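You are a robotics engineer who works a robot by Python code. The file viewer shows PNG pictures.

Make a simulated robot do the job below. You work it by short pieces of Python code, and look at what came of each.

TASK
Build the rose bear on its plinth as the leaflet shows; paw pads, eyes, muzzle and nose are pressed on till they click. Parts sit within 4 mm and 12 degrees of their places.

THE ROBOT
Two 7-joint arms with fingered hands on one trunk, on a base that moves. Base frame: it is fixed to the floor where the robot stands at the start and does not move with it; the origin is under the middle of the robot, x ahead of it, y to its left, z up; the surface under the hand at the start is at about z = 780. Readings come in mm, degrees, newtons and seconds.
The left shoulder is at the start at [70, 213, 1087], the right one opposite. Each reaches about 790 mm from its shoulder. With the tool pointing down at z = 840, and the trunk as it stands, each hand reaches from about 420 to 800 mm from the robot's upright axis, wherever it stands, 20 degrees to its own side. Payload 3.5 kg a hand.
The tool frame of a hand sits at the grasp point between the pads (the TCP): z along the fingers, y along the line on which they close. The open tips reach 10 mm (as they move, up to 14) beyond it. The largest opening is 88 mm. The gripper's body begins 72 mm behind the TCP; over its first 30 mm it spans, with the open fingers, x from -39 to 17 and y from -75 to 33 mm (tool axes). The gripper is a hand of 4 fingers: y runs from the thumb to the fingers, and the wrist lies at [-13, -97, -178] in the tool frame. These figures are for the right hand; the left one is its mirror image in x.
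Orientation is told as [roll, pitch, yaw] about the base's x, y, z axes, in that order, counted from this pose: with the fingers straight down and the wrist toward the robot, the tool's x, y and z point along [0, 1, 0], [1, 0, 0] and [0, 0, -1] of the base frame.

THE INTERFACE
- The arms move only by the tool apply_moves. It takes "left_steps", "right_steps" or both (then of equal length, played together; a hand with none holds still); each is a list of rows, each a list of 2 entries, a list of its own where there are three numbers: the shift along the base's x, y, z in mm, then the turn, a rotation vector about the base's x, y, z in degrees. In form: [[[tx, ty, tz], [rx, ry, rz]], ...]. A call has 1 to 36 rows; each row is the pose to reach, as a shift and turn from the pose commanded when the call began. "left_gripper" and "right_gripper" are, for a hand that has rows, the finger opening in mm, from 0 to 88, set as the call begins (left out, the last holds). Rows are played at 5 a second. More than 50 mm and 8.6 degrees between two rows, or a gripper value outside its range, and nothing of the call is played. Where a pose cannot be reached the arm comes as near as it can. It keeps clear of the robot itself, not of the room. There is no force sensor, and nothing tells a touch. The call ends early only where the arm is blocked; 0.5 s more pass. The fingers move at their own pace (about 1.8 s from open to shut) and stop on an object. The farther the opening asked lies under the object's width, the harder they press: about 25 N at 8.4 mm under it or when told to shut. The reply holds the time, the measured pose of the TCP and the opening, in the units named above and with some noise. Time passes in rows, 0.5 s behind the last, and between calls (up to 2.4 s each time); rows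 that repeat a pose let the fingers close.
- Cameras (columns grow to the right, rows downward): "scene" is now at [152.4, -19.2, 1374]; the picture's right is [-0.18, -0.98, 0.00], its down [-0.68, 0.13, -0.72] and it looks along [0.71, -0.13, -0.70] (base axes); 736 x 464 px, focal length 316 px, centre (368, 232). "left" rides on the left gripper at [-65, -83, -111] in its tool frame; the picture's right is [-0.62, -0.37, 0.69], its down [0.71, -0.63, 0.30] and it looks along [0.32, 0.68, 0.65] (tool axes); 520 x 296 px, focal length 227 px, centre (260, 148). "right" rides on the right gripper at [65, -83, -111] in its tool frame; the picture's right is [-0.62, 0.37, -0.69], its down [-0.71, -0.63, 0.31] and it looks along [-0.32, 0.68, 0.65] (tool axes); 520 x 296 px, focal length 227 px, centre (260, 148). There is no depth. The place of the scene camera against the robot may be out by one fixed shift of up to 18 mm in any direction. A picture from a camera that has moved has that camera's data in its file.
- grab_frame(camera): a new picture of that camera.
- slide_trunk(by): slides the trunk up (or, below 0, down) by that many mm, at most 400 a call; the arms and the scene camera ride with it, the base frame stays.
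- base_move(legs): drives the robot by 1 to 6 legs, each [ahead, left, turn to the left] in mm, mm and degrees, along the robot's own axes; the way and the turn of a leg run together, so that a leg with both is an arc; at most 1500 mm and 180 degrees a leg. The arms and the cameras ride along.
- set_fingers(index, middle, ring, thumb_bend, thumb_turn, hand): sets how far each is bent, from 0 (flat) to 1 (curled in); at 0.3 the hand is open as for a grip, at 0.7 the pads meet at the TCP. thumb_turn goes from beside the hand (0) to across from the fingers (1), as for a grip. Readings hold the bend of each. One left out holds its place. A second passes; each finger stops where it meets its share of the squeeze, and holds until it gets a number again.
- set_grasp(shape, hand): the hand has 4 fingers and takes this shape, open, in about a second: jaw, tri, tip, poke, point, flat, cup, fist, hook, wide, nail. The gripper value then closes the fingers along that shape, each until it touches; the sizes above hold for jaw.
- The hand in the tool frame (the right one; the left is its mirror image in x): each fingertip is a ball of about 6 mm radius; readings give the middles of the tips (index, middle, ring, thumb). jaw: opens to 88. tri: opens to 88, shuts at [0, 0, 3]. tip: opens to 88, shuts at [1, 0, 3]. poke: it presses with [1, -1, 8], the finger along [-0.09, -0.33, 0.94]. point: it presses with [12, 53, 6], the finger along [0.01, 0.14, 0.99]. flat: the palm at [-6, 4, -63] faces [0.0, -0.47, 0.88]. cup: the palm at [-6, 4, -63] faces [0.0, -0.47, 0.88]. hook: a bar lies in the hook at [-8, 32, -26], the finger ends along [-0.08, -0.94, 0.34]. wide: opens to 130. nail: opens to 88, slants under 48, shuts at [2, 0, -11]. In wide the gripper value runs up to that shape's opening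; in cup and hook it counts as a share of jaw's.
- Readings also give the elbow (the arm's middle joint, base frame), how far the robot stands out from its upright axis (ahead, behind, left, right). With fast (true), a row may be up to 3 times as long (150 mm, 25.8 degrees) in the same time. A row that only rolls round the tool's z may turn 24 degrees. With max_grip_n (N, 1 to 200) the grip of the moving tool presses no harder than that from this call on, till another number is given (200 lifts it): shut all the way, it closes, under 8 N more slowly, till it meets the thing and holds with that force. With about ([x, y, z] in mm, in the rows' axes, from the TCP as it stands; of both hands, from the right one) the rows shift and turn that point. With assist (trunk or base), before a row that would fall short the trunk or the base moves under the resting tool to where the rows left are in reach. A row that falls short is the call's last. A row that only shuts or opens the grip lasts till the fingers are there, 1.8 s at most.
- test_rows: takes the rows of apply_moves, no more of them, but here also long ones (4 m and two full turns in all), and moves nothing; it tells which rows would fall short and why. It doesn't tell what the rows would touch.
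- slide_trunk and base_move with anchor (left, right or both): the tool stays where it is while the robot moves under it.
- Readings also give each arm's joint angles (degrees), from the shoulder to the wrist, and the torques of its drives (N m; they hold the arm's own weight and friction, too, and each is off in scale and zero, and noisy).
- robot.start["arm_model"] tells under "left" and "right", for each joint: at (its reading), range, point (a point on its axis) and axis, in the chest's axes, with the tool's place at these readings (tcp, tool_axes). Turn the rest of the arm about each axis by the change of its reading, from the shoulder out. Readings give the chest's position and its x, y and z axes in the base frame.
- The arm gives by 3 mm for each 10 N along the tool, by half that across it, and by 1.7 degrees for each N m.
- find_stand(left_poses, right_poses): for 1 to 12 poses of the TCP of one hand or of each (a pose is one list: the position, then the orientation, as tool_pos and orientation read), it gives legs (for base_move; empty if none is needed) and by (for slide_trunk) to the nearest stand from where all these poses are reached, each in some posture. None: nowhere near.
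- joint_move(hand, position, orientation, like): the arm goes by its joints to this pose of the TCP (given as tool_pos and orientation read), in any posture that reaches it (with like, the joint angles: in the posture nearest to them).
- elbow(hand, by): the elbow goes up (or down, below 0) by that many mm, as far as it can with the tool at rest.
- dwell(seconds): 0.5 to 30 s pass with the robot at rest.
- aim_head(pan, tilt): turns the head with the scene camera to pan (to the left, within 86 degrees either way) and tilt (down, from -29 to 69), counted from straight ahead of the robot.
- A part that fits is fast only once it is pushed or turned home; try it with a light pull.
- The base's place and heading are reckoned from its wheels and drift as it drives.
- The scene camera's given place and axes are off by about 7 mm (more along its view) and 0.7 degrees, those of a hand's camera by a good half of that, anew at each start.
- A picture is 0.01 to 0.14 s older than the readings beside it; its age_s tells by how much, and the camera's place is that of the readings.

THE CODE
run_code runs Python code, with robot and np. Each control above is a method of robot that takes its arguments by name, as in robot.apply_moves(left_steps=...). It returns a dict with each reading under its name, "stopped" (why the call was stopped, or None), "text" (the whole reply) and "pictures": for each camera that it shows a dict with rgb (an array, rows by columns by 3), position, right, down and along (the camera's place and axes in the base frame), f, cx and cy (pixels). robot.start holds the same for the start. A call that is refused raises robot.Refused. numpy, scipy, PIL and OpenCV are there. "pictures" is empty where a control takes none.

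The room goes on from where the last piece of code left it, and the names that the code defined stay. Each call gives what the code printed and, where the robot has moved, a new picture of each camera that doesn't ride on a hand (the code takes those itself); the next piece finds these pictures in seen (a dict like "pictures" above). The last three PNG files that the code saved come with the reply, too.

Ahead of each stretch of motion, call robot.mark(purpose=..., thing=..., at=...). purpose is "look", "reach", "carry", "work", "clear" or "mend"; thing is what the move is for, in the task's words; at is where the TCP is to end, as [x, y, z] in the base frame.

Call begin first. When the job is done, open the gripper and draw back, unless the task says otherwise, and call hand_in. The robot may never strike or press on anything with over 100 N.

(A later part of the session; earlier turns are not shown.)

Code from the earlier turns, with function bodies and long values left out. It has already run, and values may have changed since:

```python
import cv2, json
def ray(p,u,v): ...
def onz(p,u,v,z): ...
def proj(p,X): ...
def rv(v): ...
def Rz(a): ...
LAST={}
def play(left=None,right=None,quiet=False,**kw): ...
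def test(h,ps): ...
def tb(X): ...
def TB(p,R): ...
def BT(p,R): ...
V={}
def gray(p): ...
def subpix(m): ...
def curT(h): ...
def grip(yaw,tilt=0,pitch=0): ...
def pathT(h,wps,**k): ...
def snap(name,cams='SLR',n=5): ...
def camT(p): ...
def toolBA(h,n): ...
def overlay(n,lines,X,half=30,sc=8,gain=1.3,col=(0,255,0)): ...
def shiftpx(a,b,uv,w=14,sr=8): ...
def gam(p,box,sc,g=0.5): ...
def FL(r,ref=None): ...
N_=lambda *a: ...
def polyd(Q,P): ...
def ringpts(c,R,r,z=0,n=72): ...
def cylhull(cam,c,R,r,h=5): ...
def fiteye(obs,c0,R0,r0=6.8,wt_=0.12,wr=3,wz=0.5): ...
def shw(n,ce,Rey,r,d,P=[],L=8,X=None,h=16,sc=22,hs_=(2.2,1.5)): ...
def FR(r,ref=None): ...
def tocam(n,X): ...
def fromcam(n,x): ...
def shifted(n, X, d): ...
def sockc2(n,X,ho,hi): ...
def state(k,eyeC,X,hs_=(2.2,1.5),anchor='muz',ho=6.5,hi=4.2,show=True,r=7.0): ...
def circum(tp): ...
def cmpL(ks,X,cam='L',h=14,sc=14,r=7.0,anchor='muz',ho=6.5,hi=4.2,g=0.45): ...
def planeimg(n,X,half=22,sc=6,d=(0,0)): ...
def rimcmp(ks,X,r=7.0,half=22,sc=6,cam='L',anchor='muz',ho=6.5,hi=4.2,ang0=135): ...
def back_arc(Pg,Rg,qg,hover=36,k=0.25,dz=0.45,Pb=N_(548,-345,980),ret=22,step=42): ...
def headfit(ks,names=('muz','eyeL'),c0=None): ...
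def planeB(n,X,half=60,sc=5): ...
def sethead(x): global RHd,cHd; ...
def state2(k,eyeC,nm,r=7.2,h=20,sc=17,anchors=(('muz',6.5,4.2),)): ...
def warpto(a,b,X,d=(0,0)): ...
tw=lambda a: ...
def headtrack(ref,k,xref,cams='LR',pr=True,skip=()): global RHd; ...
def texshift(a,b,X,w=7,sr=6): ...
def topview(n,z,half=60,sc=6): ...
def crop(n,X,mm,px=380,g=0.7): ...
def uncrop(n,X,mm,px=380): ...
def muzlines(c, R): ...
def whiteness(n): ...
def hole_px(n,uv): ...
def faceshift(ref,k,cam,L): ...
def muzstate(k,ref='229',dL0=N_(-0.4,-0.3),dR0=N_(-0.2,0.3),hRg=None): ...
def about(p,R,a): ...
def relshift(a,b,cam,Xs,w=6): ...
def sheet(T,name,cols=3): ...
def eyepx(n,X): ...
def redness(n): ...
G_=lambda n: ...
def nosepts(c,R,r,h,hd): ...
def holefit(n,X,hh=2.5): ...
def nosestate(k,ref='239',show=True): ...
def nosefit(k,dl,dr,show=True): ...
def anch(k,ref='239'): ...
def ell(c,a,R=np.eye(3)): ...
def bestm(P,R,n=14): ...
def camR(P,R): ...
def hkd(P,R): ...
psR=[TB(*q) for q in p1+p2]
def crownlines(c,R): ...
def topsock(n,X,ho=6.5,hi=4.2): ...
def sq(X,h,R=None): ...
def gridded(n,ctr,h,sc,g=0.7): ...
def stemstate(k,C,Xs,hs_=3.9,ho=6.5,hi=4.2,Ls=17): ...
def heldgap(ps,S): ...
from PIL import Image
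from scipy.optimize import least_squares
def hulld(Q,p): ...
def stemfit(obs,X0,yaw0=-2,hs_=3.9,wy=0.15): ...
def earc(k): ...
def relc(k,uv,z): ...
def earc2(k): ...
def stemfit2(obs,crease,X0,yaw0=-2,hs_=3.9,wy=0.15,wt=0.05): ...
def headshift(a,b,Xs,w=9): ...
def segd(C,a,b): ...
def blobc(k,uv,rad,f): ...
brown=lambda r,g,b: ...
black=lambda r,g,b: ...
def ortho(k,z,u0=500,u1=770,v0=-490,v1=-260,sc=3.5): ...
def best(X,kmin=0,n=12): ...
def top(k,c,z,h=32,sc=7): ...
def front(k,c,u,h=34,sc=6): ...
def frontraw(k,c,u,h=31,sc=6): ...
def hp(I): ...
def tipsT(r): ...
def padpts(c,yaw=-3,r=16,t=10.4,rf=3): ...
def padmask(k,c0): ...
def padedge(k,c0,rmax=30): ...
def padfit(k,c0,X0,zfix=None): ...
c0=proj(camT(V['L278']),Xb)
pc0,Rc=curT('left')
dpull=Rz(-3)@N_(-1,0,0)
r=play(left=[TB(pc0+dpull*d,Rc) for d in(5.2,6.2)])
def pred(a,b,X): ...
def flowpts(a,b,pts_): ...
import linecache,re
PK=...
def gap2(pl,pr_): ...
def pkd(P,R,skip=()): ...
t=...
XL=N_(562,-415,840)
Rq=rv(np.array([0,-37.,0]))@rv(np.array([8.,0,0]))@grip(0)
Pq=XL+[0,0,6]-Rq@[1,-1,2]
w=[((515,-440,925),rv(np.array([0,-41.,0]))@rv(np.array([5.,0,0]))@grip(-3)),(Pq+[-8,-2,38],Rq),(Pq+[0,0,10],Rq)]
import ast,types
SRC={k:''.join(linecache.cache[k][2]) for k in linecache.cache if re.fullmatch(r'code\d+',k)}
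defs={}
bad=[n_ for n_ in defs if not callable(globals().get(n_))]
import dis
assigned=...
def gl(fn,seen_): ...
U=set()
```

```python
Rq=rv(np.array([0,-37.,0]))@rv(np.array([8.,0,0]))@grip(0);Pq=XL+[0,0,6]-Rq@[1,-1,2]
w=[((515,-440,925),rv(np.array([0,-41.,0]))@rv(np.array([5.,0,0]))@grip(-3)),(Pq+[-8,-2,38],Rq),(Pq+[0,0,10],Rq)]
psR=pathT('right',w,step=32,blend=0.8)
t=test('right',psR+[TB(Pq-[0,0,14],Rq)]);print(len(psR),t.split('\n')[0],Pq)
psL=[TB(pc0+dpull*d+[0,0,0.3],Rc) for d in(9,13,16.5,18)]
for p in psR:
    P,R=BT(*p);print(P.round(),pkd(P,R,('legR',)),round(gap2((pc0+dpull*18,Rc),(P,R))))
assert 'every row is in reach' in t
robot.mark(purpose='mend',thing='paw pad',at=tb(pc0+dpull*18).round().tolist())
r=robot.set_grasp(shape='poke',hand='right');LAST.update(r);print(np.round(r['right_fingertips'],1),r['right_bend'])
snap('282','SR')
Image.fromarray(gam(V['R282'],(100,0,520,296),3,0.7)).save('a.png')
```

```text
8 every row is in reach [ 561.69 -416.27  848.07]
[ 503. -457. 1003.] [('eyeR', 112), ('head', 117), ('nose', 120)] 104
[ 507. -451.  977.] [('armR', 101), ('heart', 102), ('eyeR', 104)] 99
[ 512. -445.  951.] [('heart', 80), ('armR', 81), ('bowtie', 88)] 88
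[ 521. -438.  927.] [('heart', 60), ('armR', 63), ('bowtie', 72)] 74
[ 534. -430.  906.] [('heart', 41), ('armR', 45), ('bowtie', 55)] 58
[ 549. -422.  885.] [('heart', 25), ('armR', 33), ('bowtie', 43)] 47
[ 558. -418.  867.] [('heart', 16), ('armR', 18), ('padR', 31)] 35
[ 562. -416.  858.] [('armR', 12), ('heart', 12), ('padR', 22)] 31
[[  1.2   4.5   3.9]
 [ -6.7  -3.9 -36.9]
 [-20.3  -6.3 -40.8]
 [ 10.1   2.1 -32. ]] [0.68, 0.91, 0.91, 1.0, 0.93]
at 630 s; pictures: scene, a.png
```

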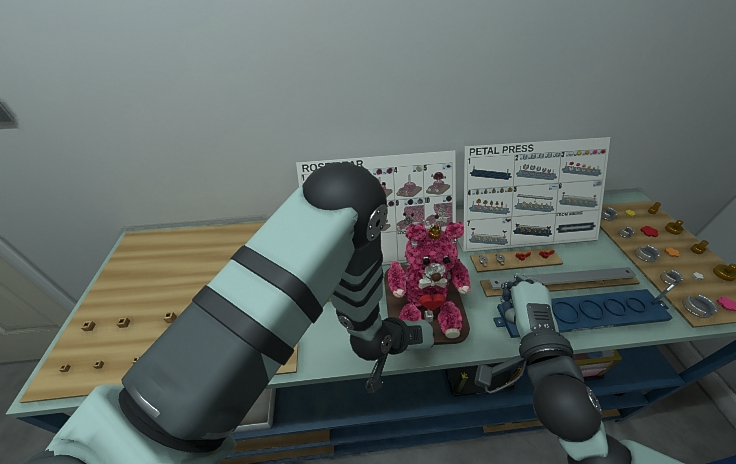

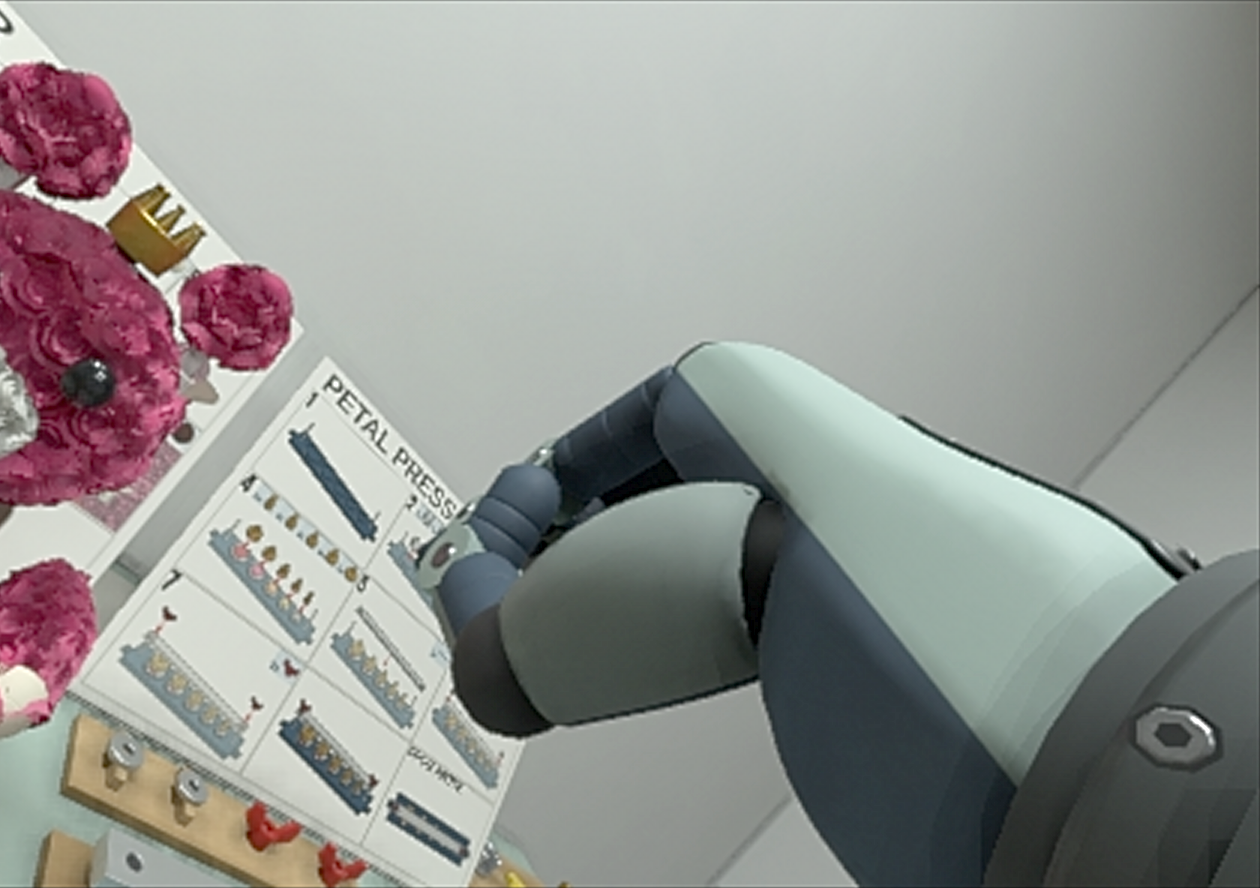

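```python
XL=N_(561,-412,840);Pq=XL+[0,0,6]-Rq@[1.2,3,3]
PK[0]=[1.2,3,3,6.5];PK[1]=[2,10,-15,8];PK[2]=[4,22,-36,10]
PK[6]=[-7,-4,-37,8];PK[7]=[-20,-6,-41,8];PK[10]=[8,-18,-28,11]
w=[((515,-440,925),rv(np.array([0,-41.,0]))@rv(np.array([5.,0,0]))@grip(-3)),(Pq+[-8,-2,38],Rq),(Pq+[0,0,10],Rq)]
psR=pathT('right',w,step=30,blend=0.8)
t=test('right',psR+[TB(Pq-[0,0,14],Rq)]);assert 'every row is in reach' in t
print(Pq,pkd(Pq,Rq,('legR',)),gap2((pc0+[3,0,0],Rc),(Pq,Rq)))
r=play(left=psL,right=psR);print(np.round(r['right_fingertips'],1),np.round(r['left_fingertips'],1))
tqR0=np.array(r['right_joint torques']);tqL0=np.array(r['left_joint torques'])
snap('283','SLR')
A=gam(V['L283'],(150,50,400,296),3.6,0.7);B=gam(V['R283'],(60,50,360,296),3.6,0.7)
sheet([A,B],'a.png',cols=2)
```

```text
[ 556.92 -413.61  846.43] [('heart', 11), ('padR', 15), ('armR', 16)] 33.65510772865552
left pos [ 471.  -377.3  820.2] rpy [30.3, -0.1, -99.7] err [-0.08 -1.14  0.19] [-0.15 -0.28  0.17] open 26.8 
  q [112.4, -8.6, 2.8, 115.4, -20.9, 46.5, -72.5] elb [418.8, -242.6, 1272.1] tq [12.4, 1.42, 0.0, -0.46, -0.42, 0.43, 0.09]
right pos [ 502.  -476.6  855.4] rpy [8.3, -37.0, -6.9] err [ 0.64 -0.25 -1.03] [ 0.24 -0.03  0.15] open 0.3 
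  q [62.8, 29.0, 74.0, 91.4, -23.0, 25.5, -103.1] elb [76.0, -609.2, 1055.2] tq [11.63, -0.53, 5.8, 2.77, -1.2, -0.04, 0.04]
  t 632.9 chest [40.0, -160.4, 1188.2] base [39.6, -160.2, -37.8]
[[  1.8   0.8   2.6]
 [ -7.4  -2.8 -38.3]
 [-21.   -5.9 -46. ]
 [  4.9  -2.8 -35.4]] [[  0.4  19.8   3.2]
 [  7.1  -1.6 -47.1]
 [ 20.4  -5.  -52.5]
 [ -0.3 -21.    1.8]]
at 633 s; pictures: scene
```

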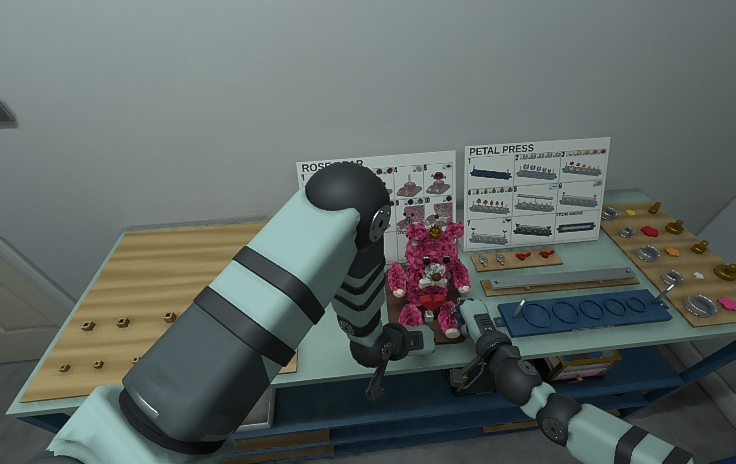

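```python
A=gam(V['L283'],(150,50,400,296),3.4,0.7);B=gam(V['R283'],(60,50,360,296),3.4,0.7)
sheet([A,B],'a.png',cols=2)
Image.fromarray(gam(V['S283'],(370,270,510,365),10,0.7)).save('b.png')
print(toolBA('right','R283')[0],toolBA('left','L283')[0])
```

```text
[ 557.89 -413.31  857.32] [ 514.52 -317.1   819.62]
at 633 s; pictures: b.png
```

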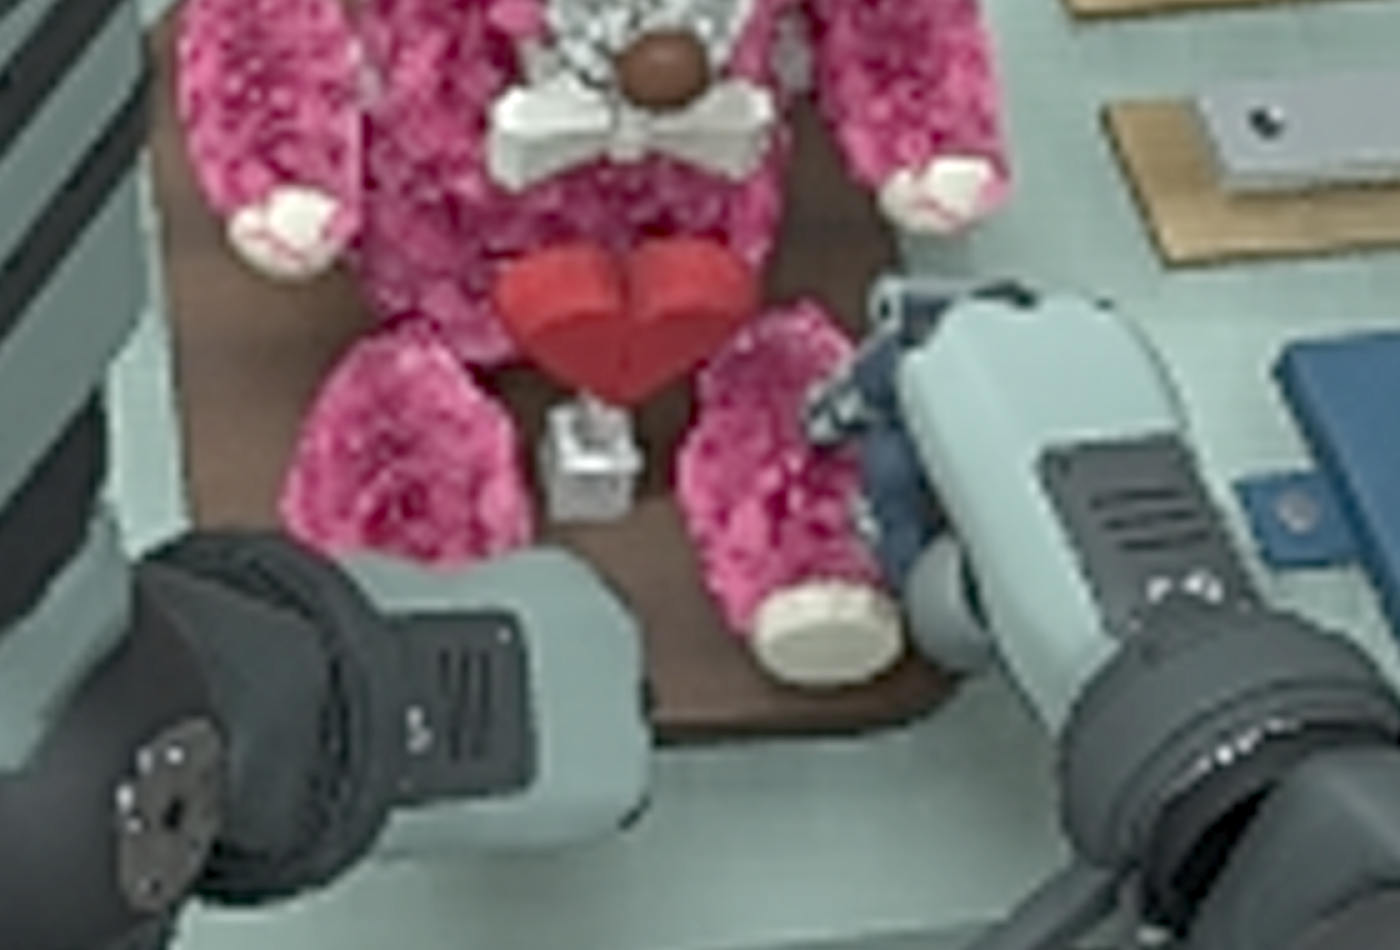

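```python
Image.fromarray(gam(V['L283'],(150,50,400,296),4,0.7)).save('a.png')
Image.fromarray(gam(V['R283'],(60,50,360,296),4,0.7)).save('b.png')
```

```text
at 633 s; pictures: a.png, b.png
```

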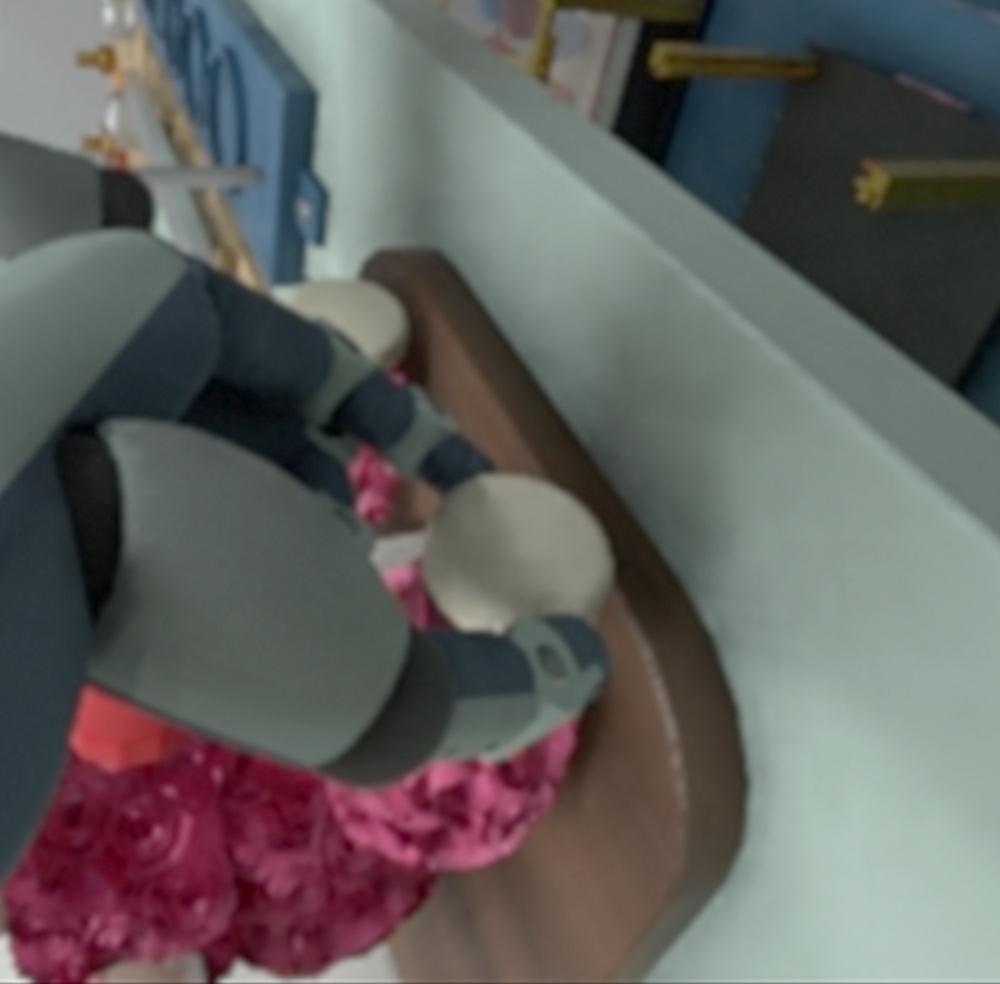

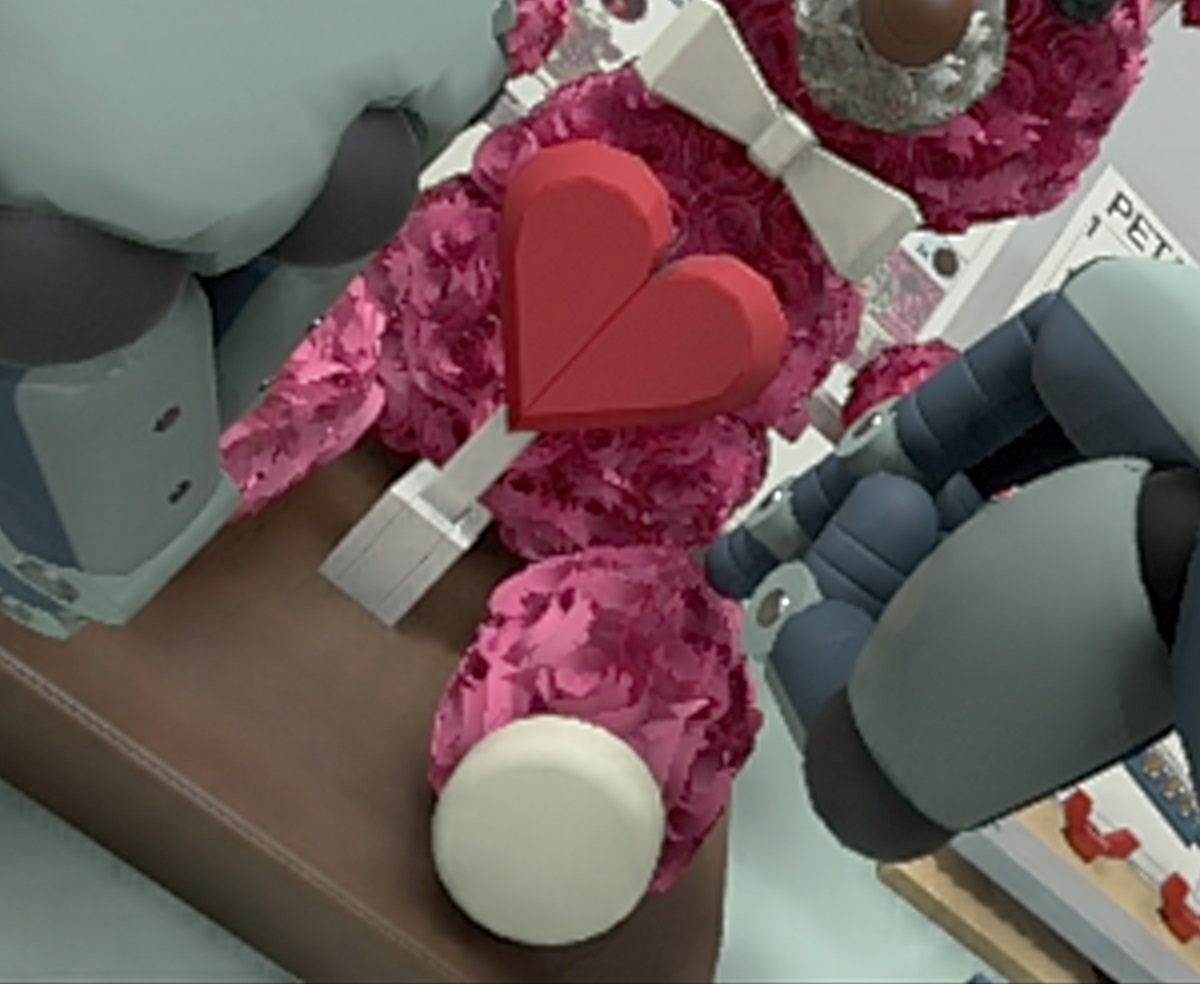

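```python
cR=np.array([60+548/4,50+828/4])
def padedge(k,c0,rmax=30,rmin=10):
    I=V[k]['rgb'][...,1].astype(np.float32);E_=[]
    for a in np.arange(0,360,10):
        d=np.array([np.cos(np.radians(a)),np.sin(np.radians(a))]);s=np.arange(rmin,rmax,0.1);P=(c0+s[:,None]*d-0.5).astype(np.float32)
        g=cv2.remap(I,P[:,0][None],P[:,1][None],cv2.INTER_CUBIC)[0];gr=np.gradient(cv2.GaussianBlur(g[None],(0,0),3)[0]);i=np.argmin(gr);E_.append((c0+s[i]*d,-gr[i]*10))
    return E_
E_=[e for e,g in padedge('R283',cR,36,20) if g>12]
ff=lambda x:np.r_[[hulld(proj(camT(V['R283']),padpts(x)),e) for e in E_],0.7*(x[2]-817)]
s=least_squares(ff,np.array([529,-411,817.]),loss='soft_l1',f_scale=0.3,jac=lambda x:np.array([(ff(x+0.1*e)-ff(x-0.1*e))/0.2 for e in np.eye(3)]).T);XpR=s.x;print(XpR)
pR,RR=toolBA('right','R283');ft=pR+RR@[1.8,0.8,2.6];print(ft)
cl=XpR+Rz(-3)@[32,0,0];print(cl)
a=np.linspace(0,2*np.pi,37);ring=cl+np.c_[0*a,22*np.cos(a),22*np.sin(a)]
lines=list(zip(ring[:-1],ring[1:]))+[(ft,ft-[0,0,40]),(cl-[30,-1.5,0],cl+[40,-2,0])]
sheet([overlay('R283',lines,cl+[0,0,12],half=65,sc=7,gain=1.5),overlay('S283',lines,cl+[0,0,12],half=26,sc=17,gain=1.3)],'a.png',cols=2)
```

```text
[ 532.83 -410.55  815.52]
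[ 559.92 -411.15  855.95]
[ 564.78 -412.23  815.52]
at 633 s; pictures: a.png
```

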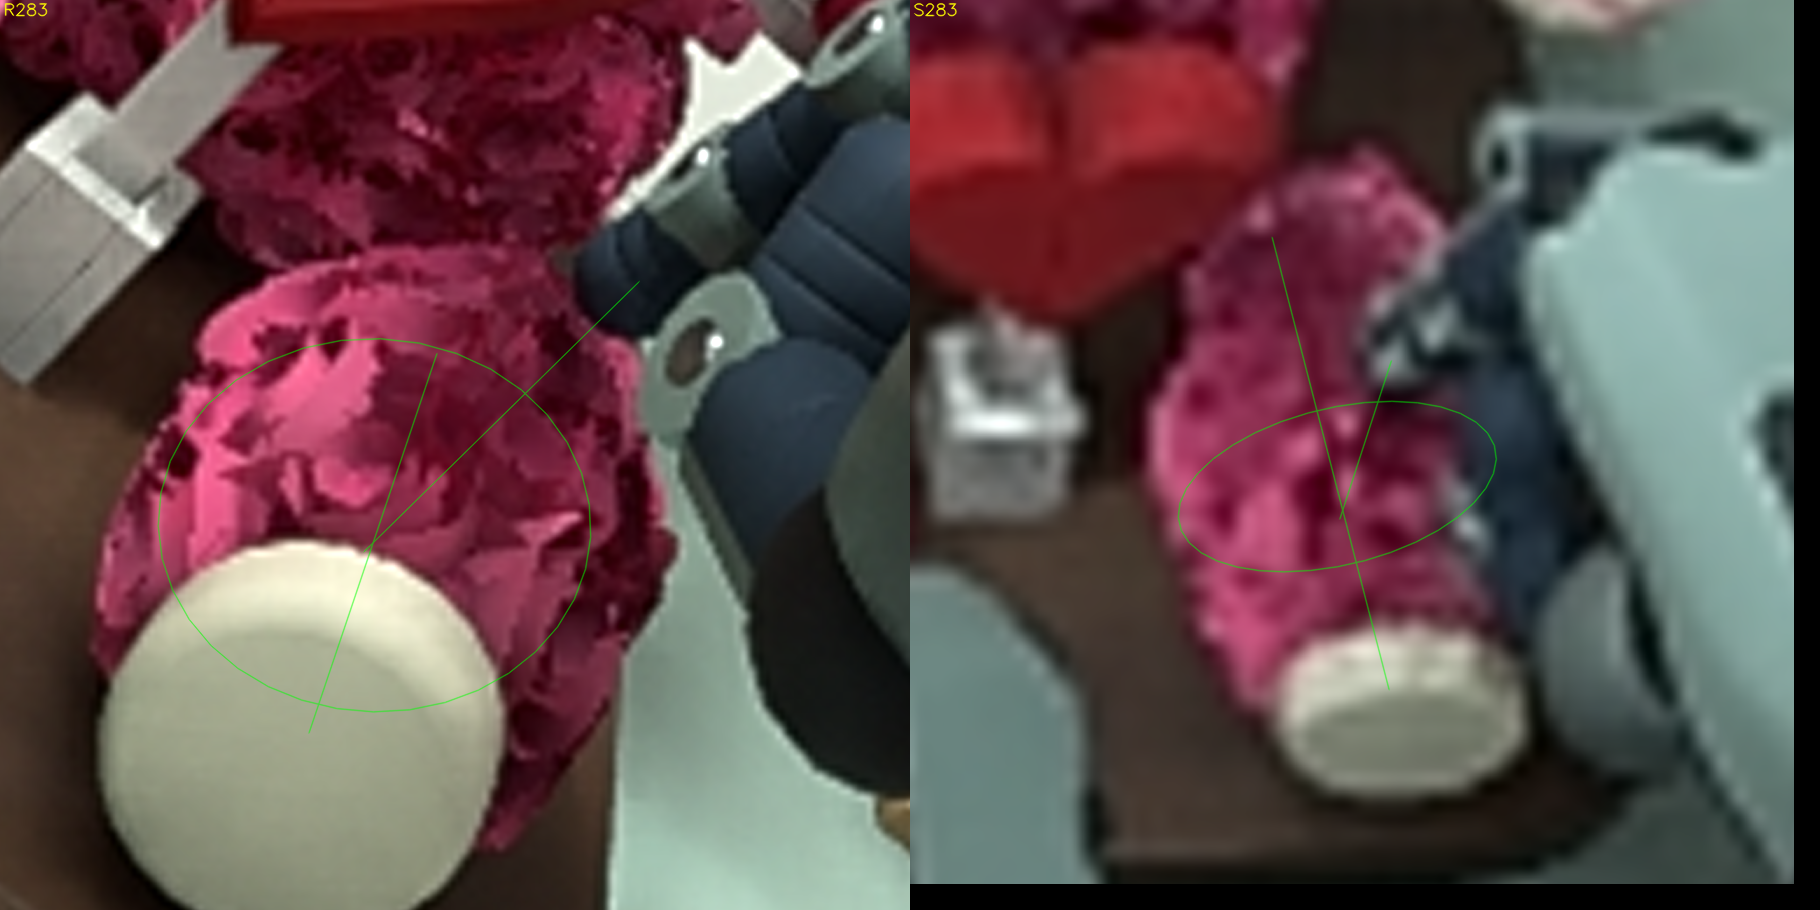

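```python
pr0,Rr0=curT('right');Pd=pr0+[3.5,-0.8,-19]
robot.mark(purpose='work',thing='plinth (hold it down by the leg)',at=tb(Pd).round().tolist())
r=play(right=[TB(pr0+np.array(d),Rr0) for d in([2.5,-0.6,-6],[3.5,-0.8,-11],[3.5,-0.8,-15],[3.5,-0.8,-19])]);FR(r);print(np.round(r['right_fingertips'],1))
snap('284','SLR')
print(toolBA('right','R284')[0])
Image.fromarray(gam(V['R284'],(60,50,360,296),4,0.7)).save('b.png')
```

```text
right pos [ 504.7 -476.2  845.3] rpy [8.7, -37.7, -6.9] err [-0.04  1.36  7.87] [ 0.47 -0.76  0.4 ] open 0.3 
  q [61.6, 27.2, 73.3, 87.5, -25.0, 23.2, -102.8] elb [78.4, -601.0, 1050.3] tq [6.38, 1.5, 1.09, -0.17, 1.63, 1.03, -0.19]
  t 634.1 chest [37.3, -158.1, 1188.1] base [39.5, -160.2, -37.8]
   FR [  3.7  -1.4 -13.5] [-0.12 -0.02  0.07  0.01 -0.16  0.13 -0.02]
[[  2.2   2.5   3.6]
 [ -7.4  -2.8 -38.3]
 [-21.   -5.9 -46. ]
 [  4.9  -2.8 -35.4]]
[ 560.28 -412.69  846.91]
at 634 s; pictures: scene, b.png
```

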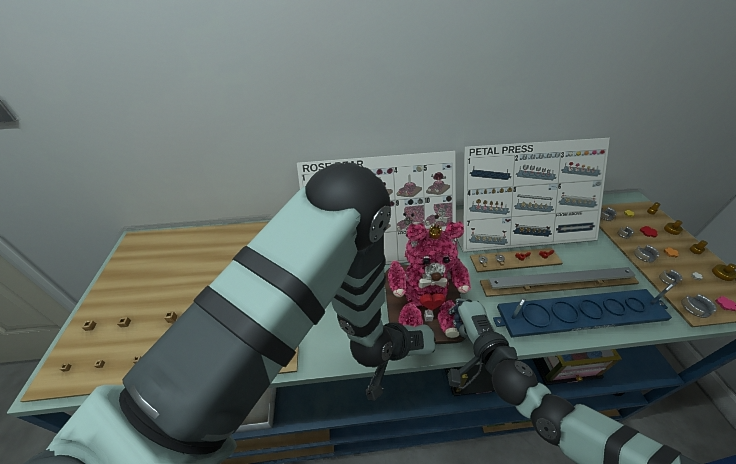

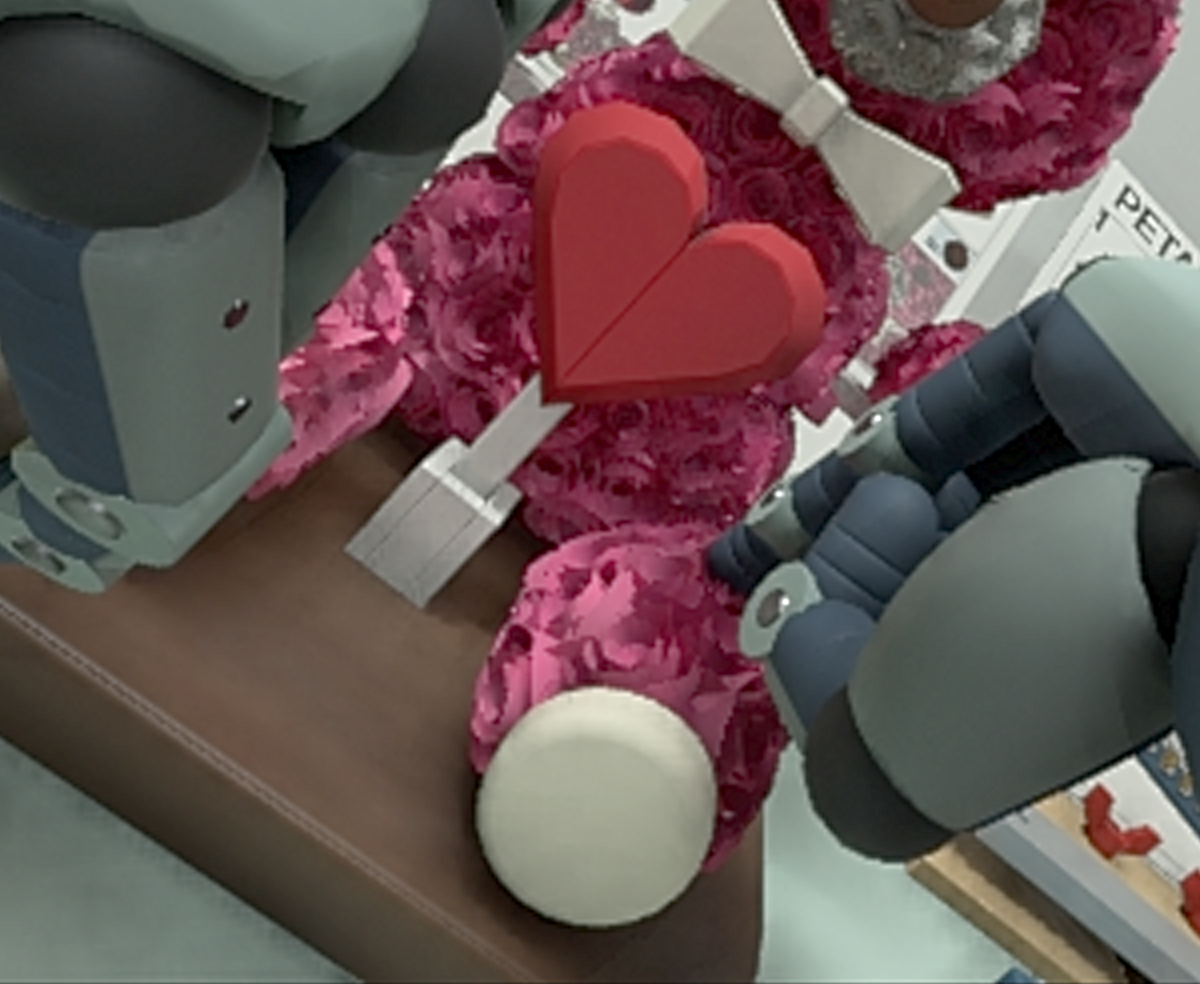

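```python
Pd=pr0+[3,-1.2,-26]
r=play(right=[TB(pr0+np.array(d),Rr0) for d in([3.3,-1,-23],[3,-1.2,-26])]);FR(r);print(np.round(r['right_fingertips'],1))
snap('285','SLR')
print(toolBA('right','R285')[0],toolBA('left','L285')[0],r['left_tool_pos'])
sheet([gam(V[k],(170,70,370,296),3,0.7) for k in('L279','L283','L285')],'a.png',cols=3)
```

```text
right pos [ 504.8 -477.4  844.4] rpy [9.1, -38.3, -7.2] err [ 0.61  0.5  13.97] [ 0.71 -1.4   0.34] open 0.3 
  q [60.1, 27.2, 74.6, 86.9, -25.3, 22.1, -104.0] elb [80.4, -596.5, 1043.7] tq [2.69, 3.3, -2.04, -2.04, 3.35, 2.0, -0.43]
  t 635.0 chest [34.5, -158.5, 1187.0] base [39.6, -160.2, -37.8]
   FR [  4.   -2.6 -21.6] [-0.11 -0.01  0.06 -0.02 -0.13  0.03  0.06]
[[  0.2   3.3   3.8]
 [ -7.4  -2.8 -38.3]
 [-21.   -5.9 -46. ]
 [  4.9  -2.8 -35.4]]
[ 560.88 -413.61  845.65] [ 512.43 -317.7   820.47] [470.0, -375.6, 821.6]
at 635 s; pictures: scene, a.png
```

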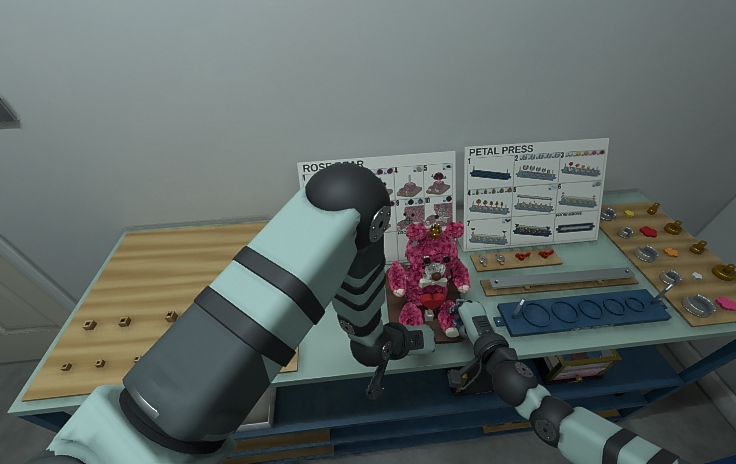

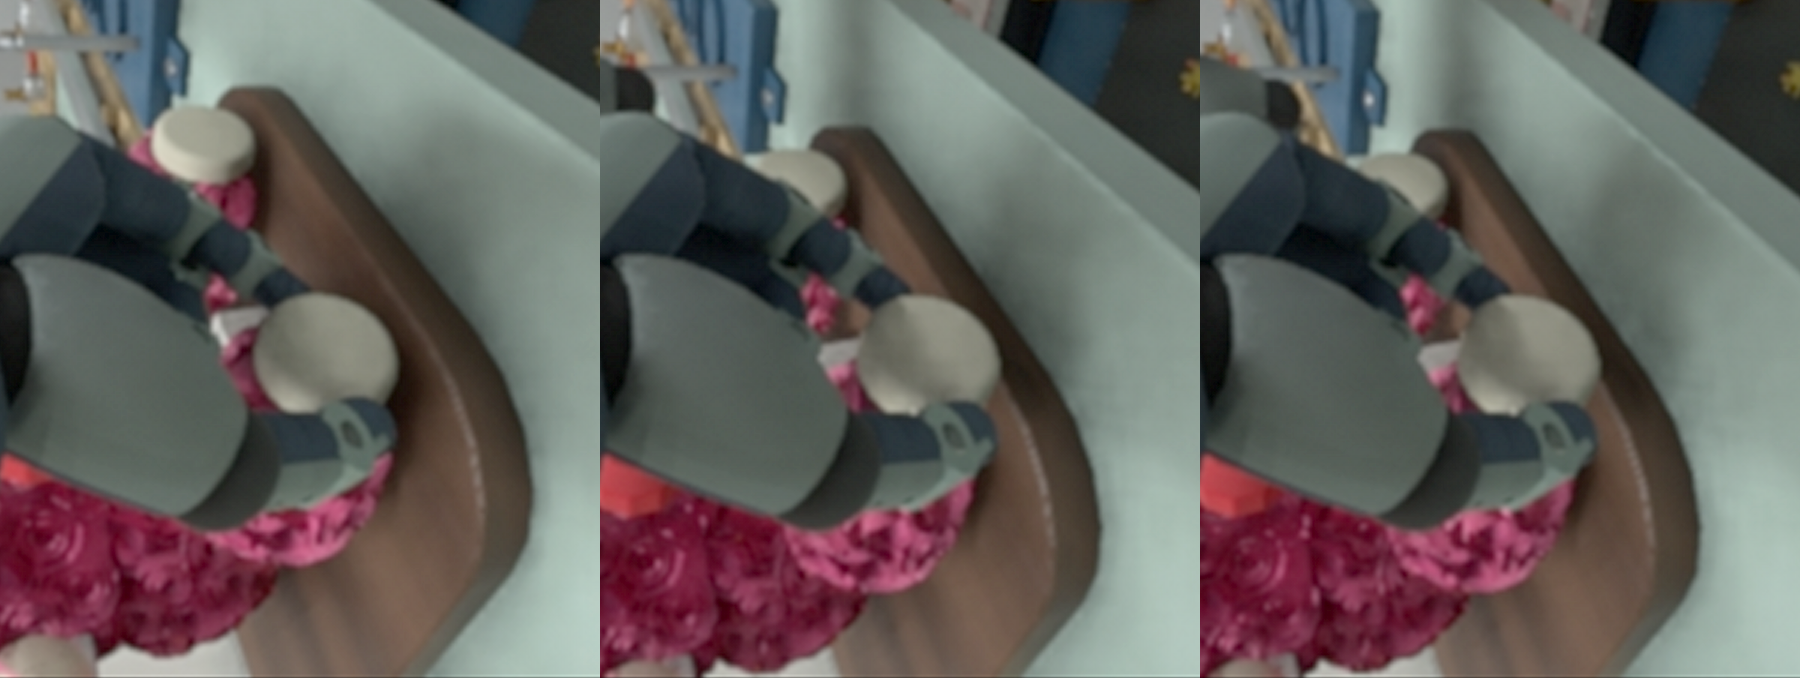

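```python
def ncc(a,b,uv,pr_,w=8,sr=5):
    A_=gray(V[a]).astype(np.float32);B_=gray(V[b]).astype(np.float32);f_=lambda g:(lambda l:l-cv2.GaussianBlur(l,(0,0),5))(np.log(g+15))
    u,v=int(uv[0]),int(uv[1]);du,dv=int(round(pr_[0]-uv[0])),int(round(pr_[1]-uv[1]))
    if min(u+du,v+dv,u,v)<w+sr or v+dv+w+sr>=296 or v+w>=296 or u+du+w+sr>=520: return None,0
    d,mx=subpix(cv2.matchTemplate(f_(B_)[v+dv-w-sr:v+dv+w+sr+1,u+du-w-sr:u+du+w+sr+1],f_(A_)[v-w:v+w+1,u-w:u+w+1],cv2.TM_CCOEFF_NORMED))
    return (None if d is None else np.array([u+0.5+du,v+0.5+dv])+d-sr),mx
def surf(k,uv,c,r):
    o,d=ray(camT(V[k]),*uv);b_=(np.array(c)-o)@d;h2=r*r-((np.array(c)-o)@(np.array(c)-o)-b_*b_);return o+d*(b_-np.sqrt(max(h2,0)))
k0='L279';FP_=[]
for uv in[(188,250),(196,262),(182,268),(205,250),(200,272)]: FP_.append((uv,surf(k0,np.array(uv)+0.5,(651,-372,868),47)))
for uv in[(222,262),(235,265),(228,275),(245,270),(215,275)]: FP_.append((uv,surf(k0,np.array(uv)+0.5,(650,-373,830),52)))
for uv,z in[((252,102),798),((262,103),792),((228,88),795),((218,70),800),((205,85),860),((322,65),650),((378,97),600),((345,245),790),((335,262),795)]: FP_.append((uv,onz(camT(V[k0]),uv[0]+0.5,uv[1]+0.5,z)))
def relcam(b,show=True):
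    cb=camT(V[b]);O=[]
    for uv,X in FP_:
        m_,q=ncc(k0,b,uv,proj(cb,X))
        if m_ is not None and q>0.7: O.append((X,m_))
    def camx(x):
        c=dict(cb);Rr_=rv(x[3:]);c['position']=cb['position']+x[:3]
        for k_ in('right','down','along'): c[k_]=Rr_@cb[k_]
        return c
    f_=lambda x:np.r_[np.concatenate([proj(camx(x),X)-uv for X,uv in O]),x[3:]*2,x[:3]*0.15]
    s=least_squares(f_,np.zeros(6),loss='soft_l1',f_scale=0.3);c=camx(s.x)
    p,R=toolBA('left',b);pt=c['position']+rv(s.x[3:])@(p-cb['position']);p0_=toolBA('left',k0)[0]
    d=Rz(-3).T@(pt-p0_)
    if show: print(b,len(O),'corr',s.x.round(2),'res',np.abs(s.fun).mean().round(2),'TCP rel. seat',d.round(2))
    return c,d
for b in('L278','L280','L281','L283','L285'): relcam(b)
def padshift(a,b):
    E0=padedge(a,c0+[-0.5,0.7]);E1=padedge(b,c0+[-0.5,0.7]);A_=[];y_=[]
    for i,((e0,g0),(e1,g1)) in enumerate(zip(E0,E1)):
        if min(g0,g1)>12 and not 4<=i<=11:
            n_=np.array([np.cos(np.radians(10*i)),np.sin(np.radians(10*i))]);A_.append(np.r_[n_,1]);y_.append((e1-e0)@n_)
    return np.linalg.lstsq(np.array(A_),np.array(y_),rcond=None)[0].round(2)
for b in('L280','L281','L283','L285'): print(b,'pad in hand',padshift('L279',b))
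```

```text
L278 19 corr [-0.22  1.47 -0.21  0.05  0.02  0.01] res 0.26 TCP rel. seat [ 0.99  1.39 -0.17]
L280 18 corr [ 0.81  0.06 -0.44  0.08  0.   -0.08] res 0.26 TCP rel. seat [-2.84  0.46 -1.07]
L281 17 corr [ 0.34  1.65 -1.04 -0.01 -0.09 -0.05] res 0.2 TCP rel. seat [-5.5  -0.31 -1.17]
L283 15 corr [ 0.52  0.39 -0.89 -0.12 -0.21  0.  ] res 0.38 TCP rel. seat [-16.13   0.07  -0.56]
L285 13 corr [ 1.44  1.55 -0.46 -0.   -0.12 -0.08] res 0.31 TCP rel. seat [-17.56   0.53   0.39]
L280 pad in hand [-0.17  1.02 -0.56]
L281 pad in hand [-0.13  0.35 -0.48]
L283 pad in hand [ 0.39  0.59 -0.03]
L285 pad in hand [ 0.42  0.57 -0.04]
at 635 s; pictures: none, as the robot has not moved
```

```python
pl0,Rc=curT('left');AXp=-dpull
robot.mark(purpose='mend',thing='paw pad',at=tb(pl0+AXp*18).round().tolist())
tqL0=np.array(LAST['left_joint torques'])
r=play(left=[TB(pl0+AXp*d+[0,-0.4,-0.5],Rc) for d in(3,6.5,10,13.5)]);FL(r);FR(r);print(np.round(r['left_fingertips'],1))
snap('286','LR')
relcam('L286');print('pad in hand',padshift('L279','L286'))
sheet([gam(V[k],(220,140,340,280),5,0.7) for k in('L279','L281','L286')],'a.png',cols=3)
```

```text
left pos [ 483.7 -378.8  820. ] rpy [30.3, -0.1, -99.9] err [-0.63  0.08  0.49] [-0.15 -0.28 -0.03] open 26.9 
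  q [111.8, -7.8, 1.6, 112.5, -21.9, 43.8, -72.8] elb [421.6, -236.3, 1267.1] tq [13.18, 0.99, -0.05, -1.05, -0.34, 0.36, 0.13]
  t 637.0 chest [37.8, -157.7, 1189.4] base [39.6, -160.3, -37.8]
   F [-0.3  0.   2.3]
   FR [ -0.5  -1.9 -21.6] [-0.49 -0.04  0.26 -0.11 -0.61 -0.03  0.11]
[[  0.4  19.8   3.2]
 [  7.1  -1.6 -47.1]
 [ 20.4  -5.  -52.5]
 [ -0.3 -21.    1.8]]
L286 19 corr [ 0.22  0.76  0.89  0.07  0.04 -0.17] res 0.45 TCP rel. seat [-3.36 -0.47 -1.03]
pad in hand [ 0.11  0.35 -0.4 ]
at 637 s; pictures: scene, a.png
```

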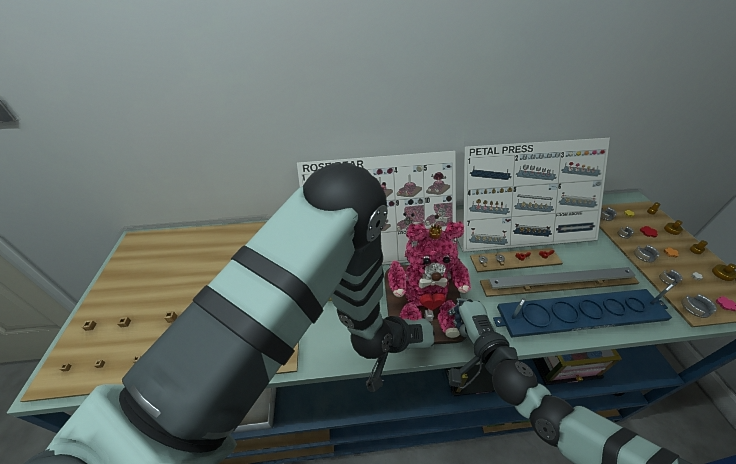

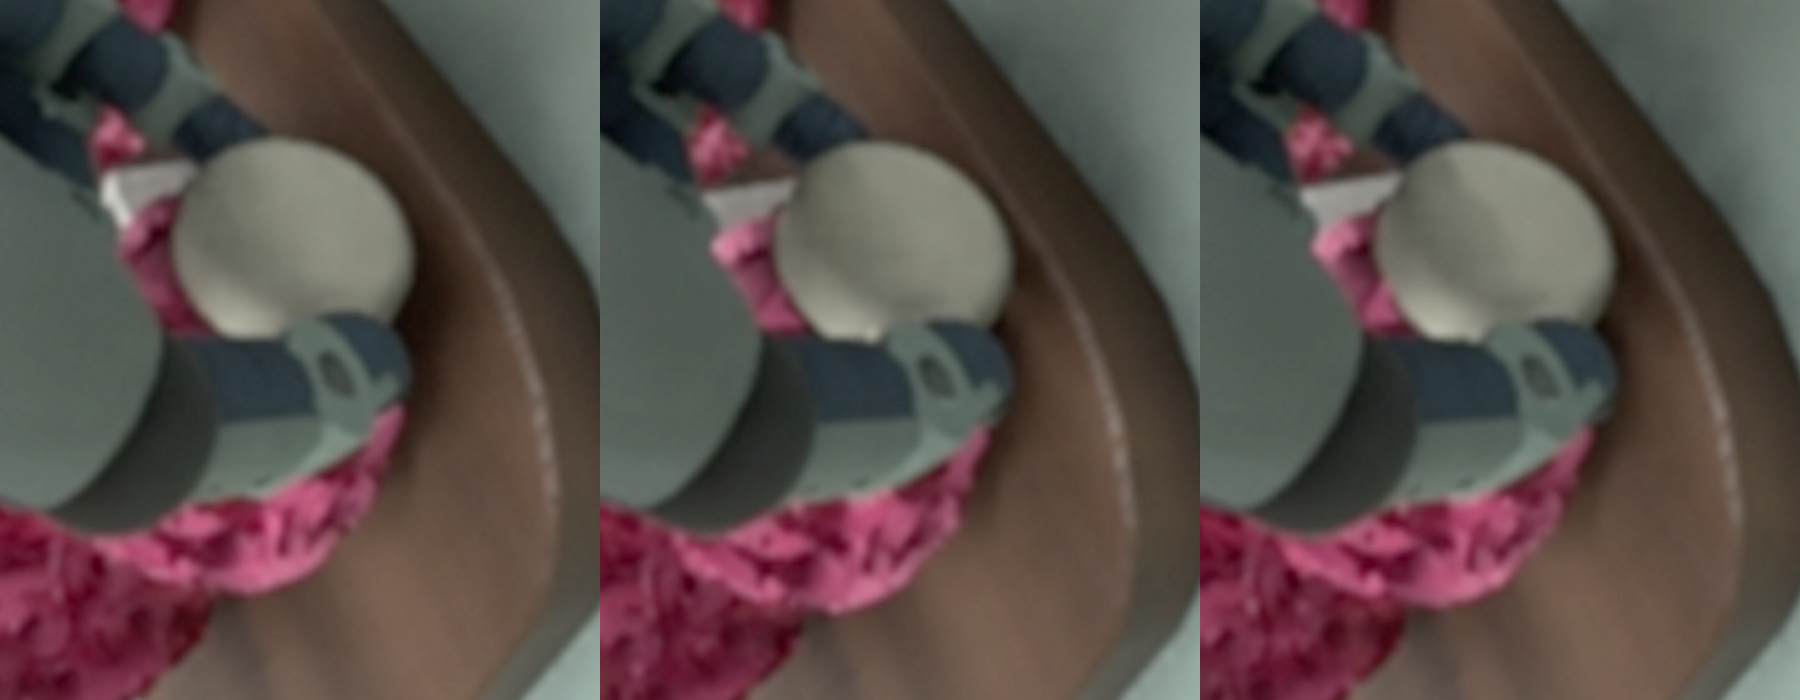

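```python
pl1,Rc=curT('left')
robot.mark(purpose='work',thing='paw pad',at=tb(pl1+AXp*4).round().tolist())
def padstate(k):
    relcam(k);ps_=padshift('L279',k);lg=[shiftpx('L279',k,uv,w=7,sr=10) for uv in((271,255),(279,245))]
    print('pad in hand',ps_,'leg in hand',lg)
r=play(left=[TB(pl1+AXp*d+[0,0.2,0.7],Rc) for d in(0.5,1.5,3.5,6,8.5)],left_gripper=0,max_grip_n=20);FL(r);FR(r);print(np.round(r['left_fingertips'],1))
snap('287','LR');padstate('L287')
sheet([gam(V[k],(220,140,340,280),5,0.7) for k in('L279','L286','L287')],'a.png',cols=3)
```

```text
left pos [ 489.6 -381.9  821.1] rpy [29.9, -0.3, -100.0] err [-3.13 -1.77  0.89] [-0.28  0.15 -0.13] open 25.3 
  q [111.8, -7.4, 0.9, 111.3, -22.7, 42.2, -73.0] elb [422.7, -238.9, 1270.2] tq [13.53, 2.81, -2.49, -2.21, 0.57, 0.91, -0.06]
  t 638.5 chest [36.6, -158.6, 1187.8] base [39.5, -160.2, -37.8]
   F [ 5.2  1.6 -0. ]
   FR [ -1.9  -4.3 -21.2] [-0.32 -0.02  0.2  -0.06 -0.34  0.01  0.05]
[[ -1.3  17.8   3.7]
 [  6.3  -1.3 -48.3]
 [ 21.4  -4.4 -55.1]
 [ -0.6 -20.8   1.6]]
L287 18 corr [ 0.44  1.67 -0.54 -0.01 -0.1  -0.22] res 0.26 TCP rel. seat [ 2.44 -1.23  0.08]
pad in hand [ 0.74 -0.45 -0.18] leg in hand [(array([2.04, 0.91], dtype=float32), 0.95), (array([ 2.12, -0.36], dtype=float32), 0.91)]
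at 639 s; pictures: scene, a.png
```

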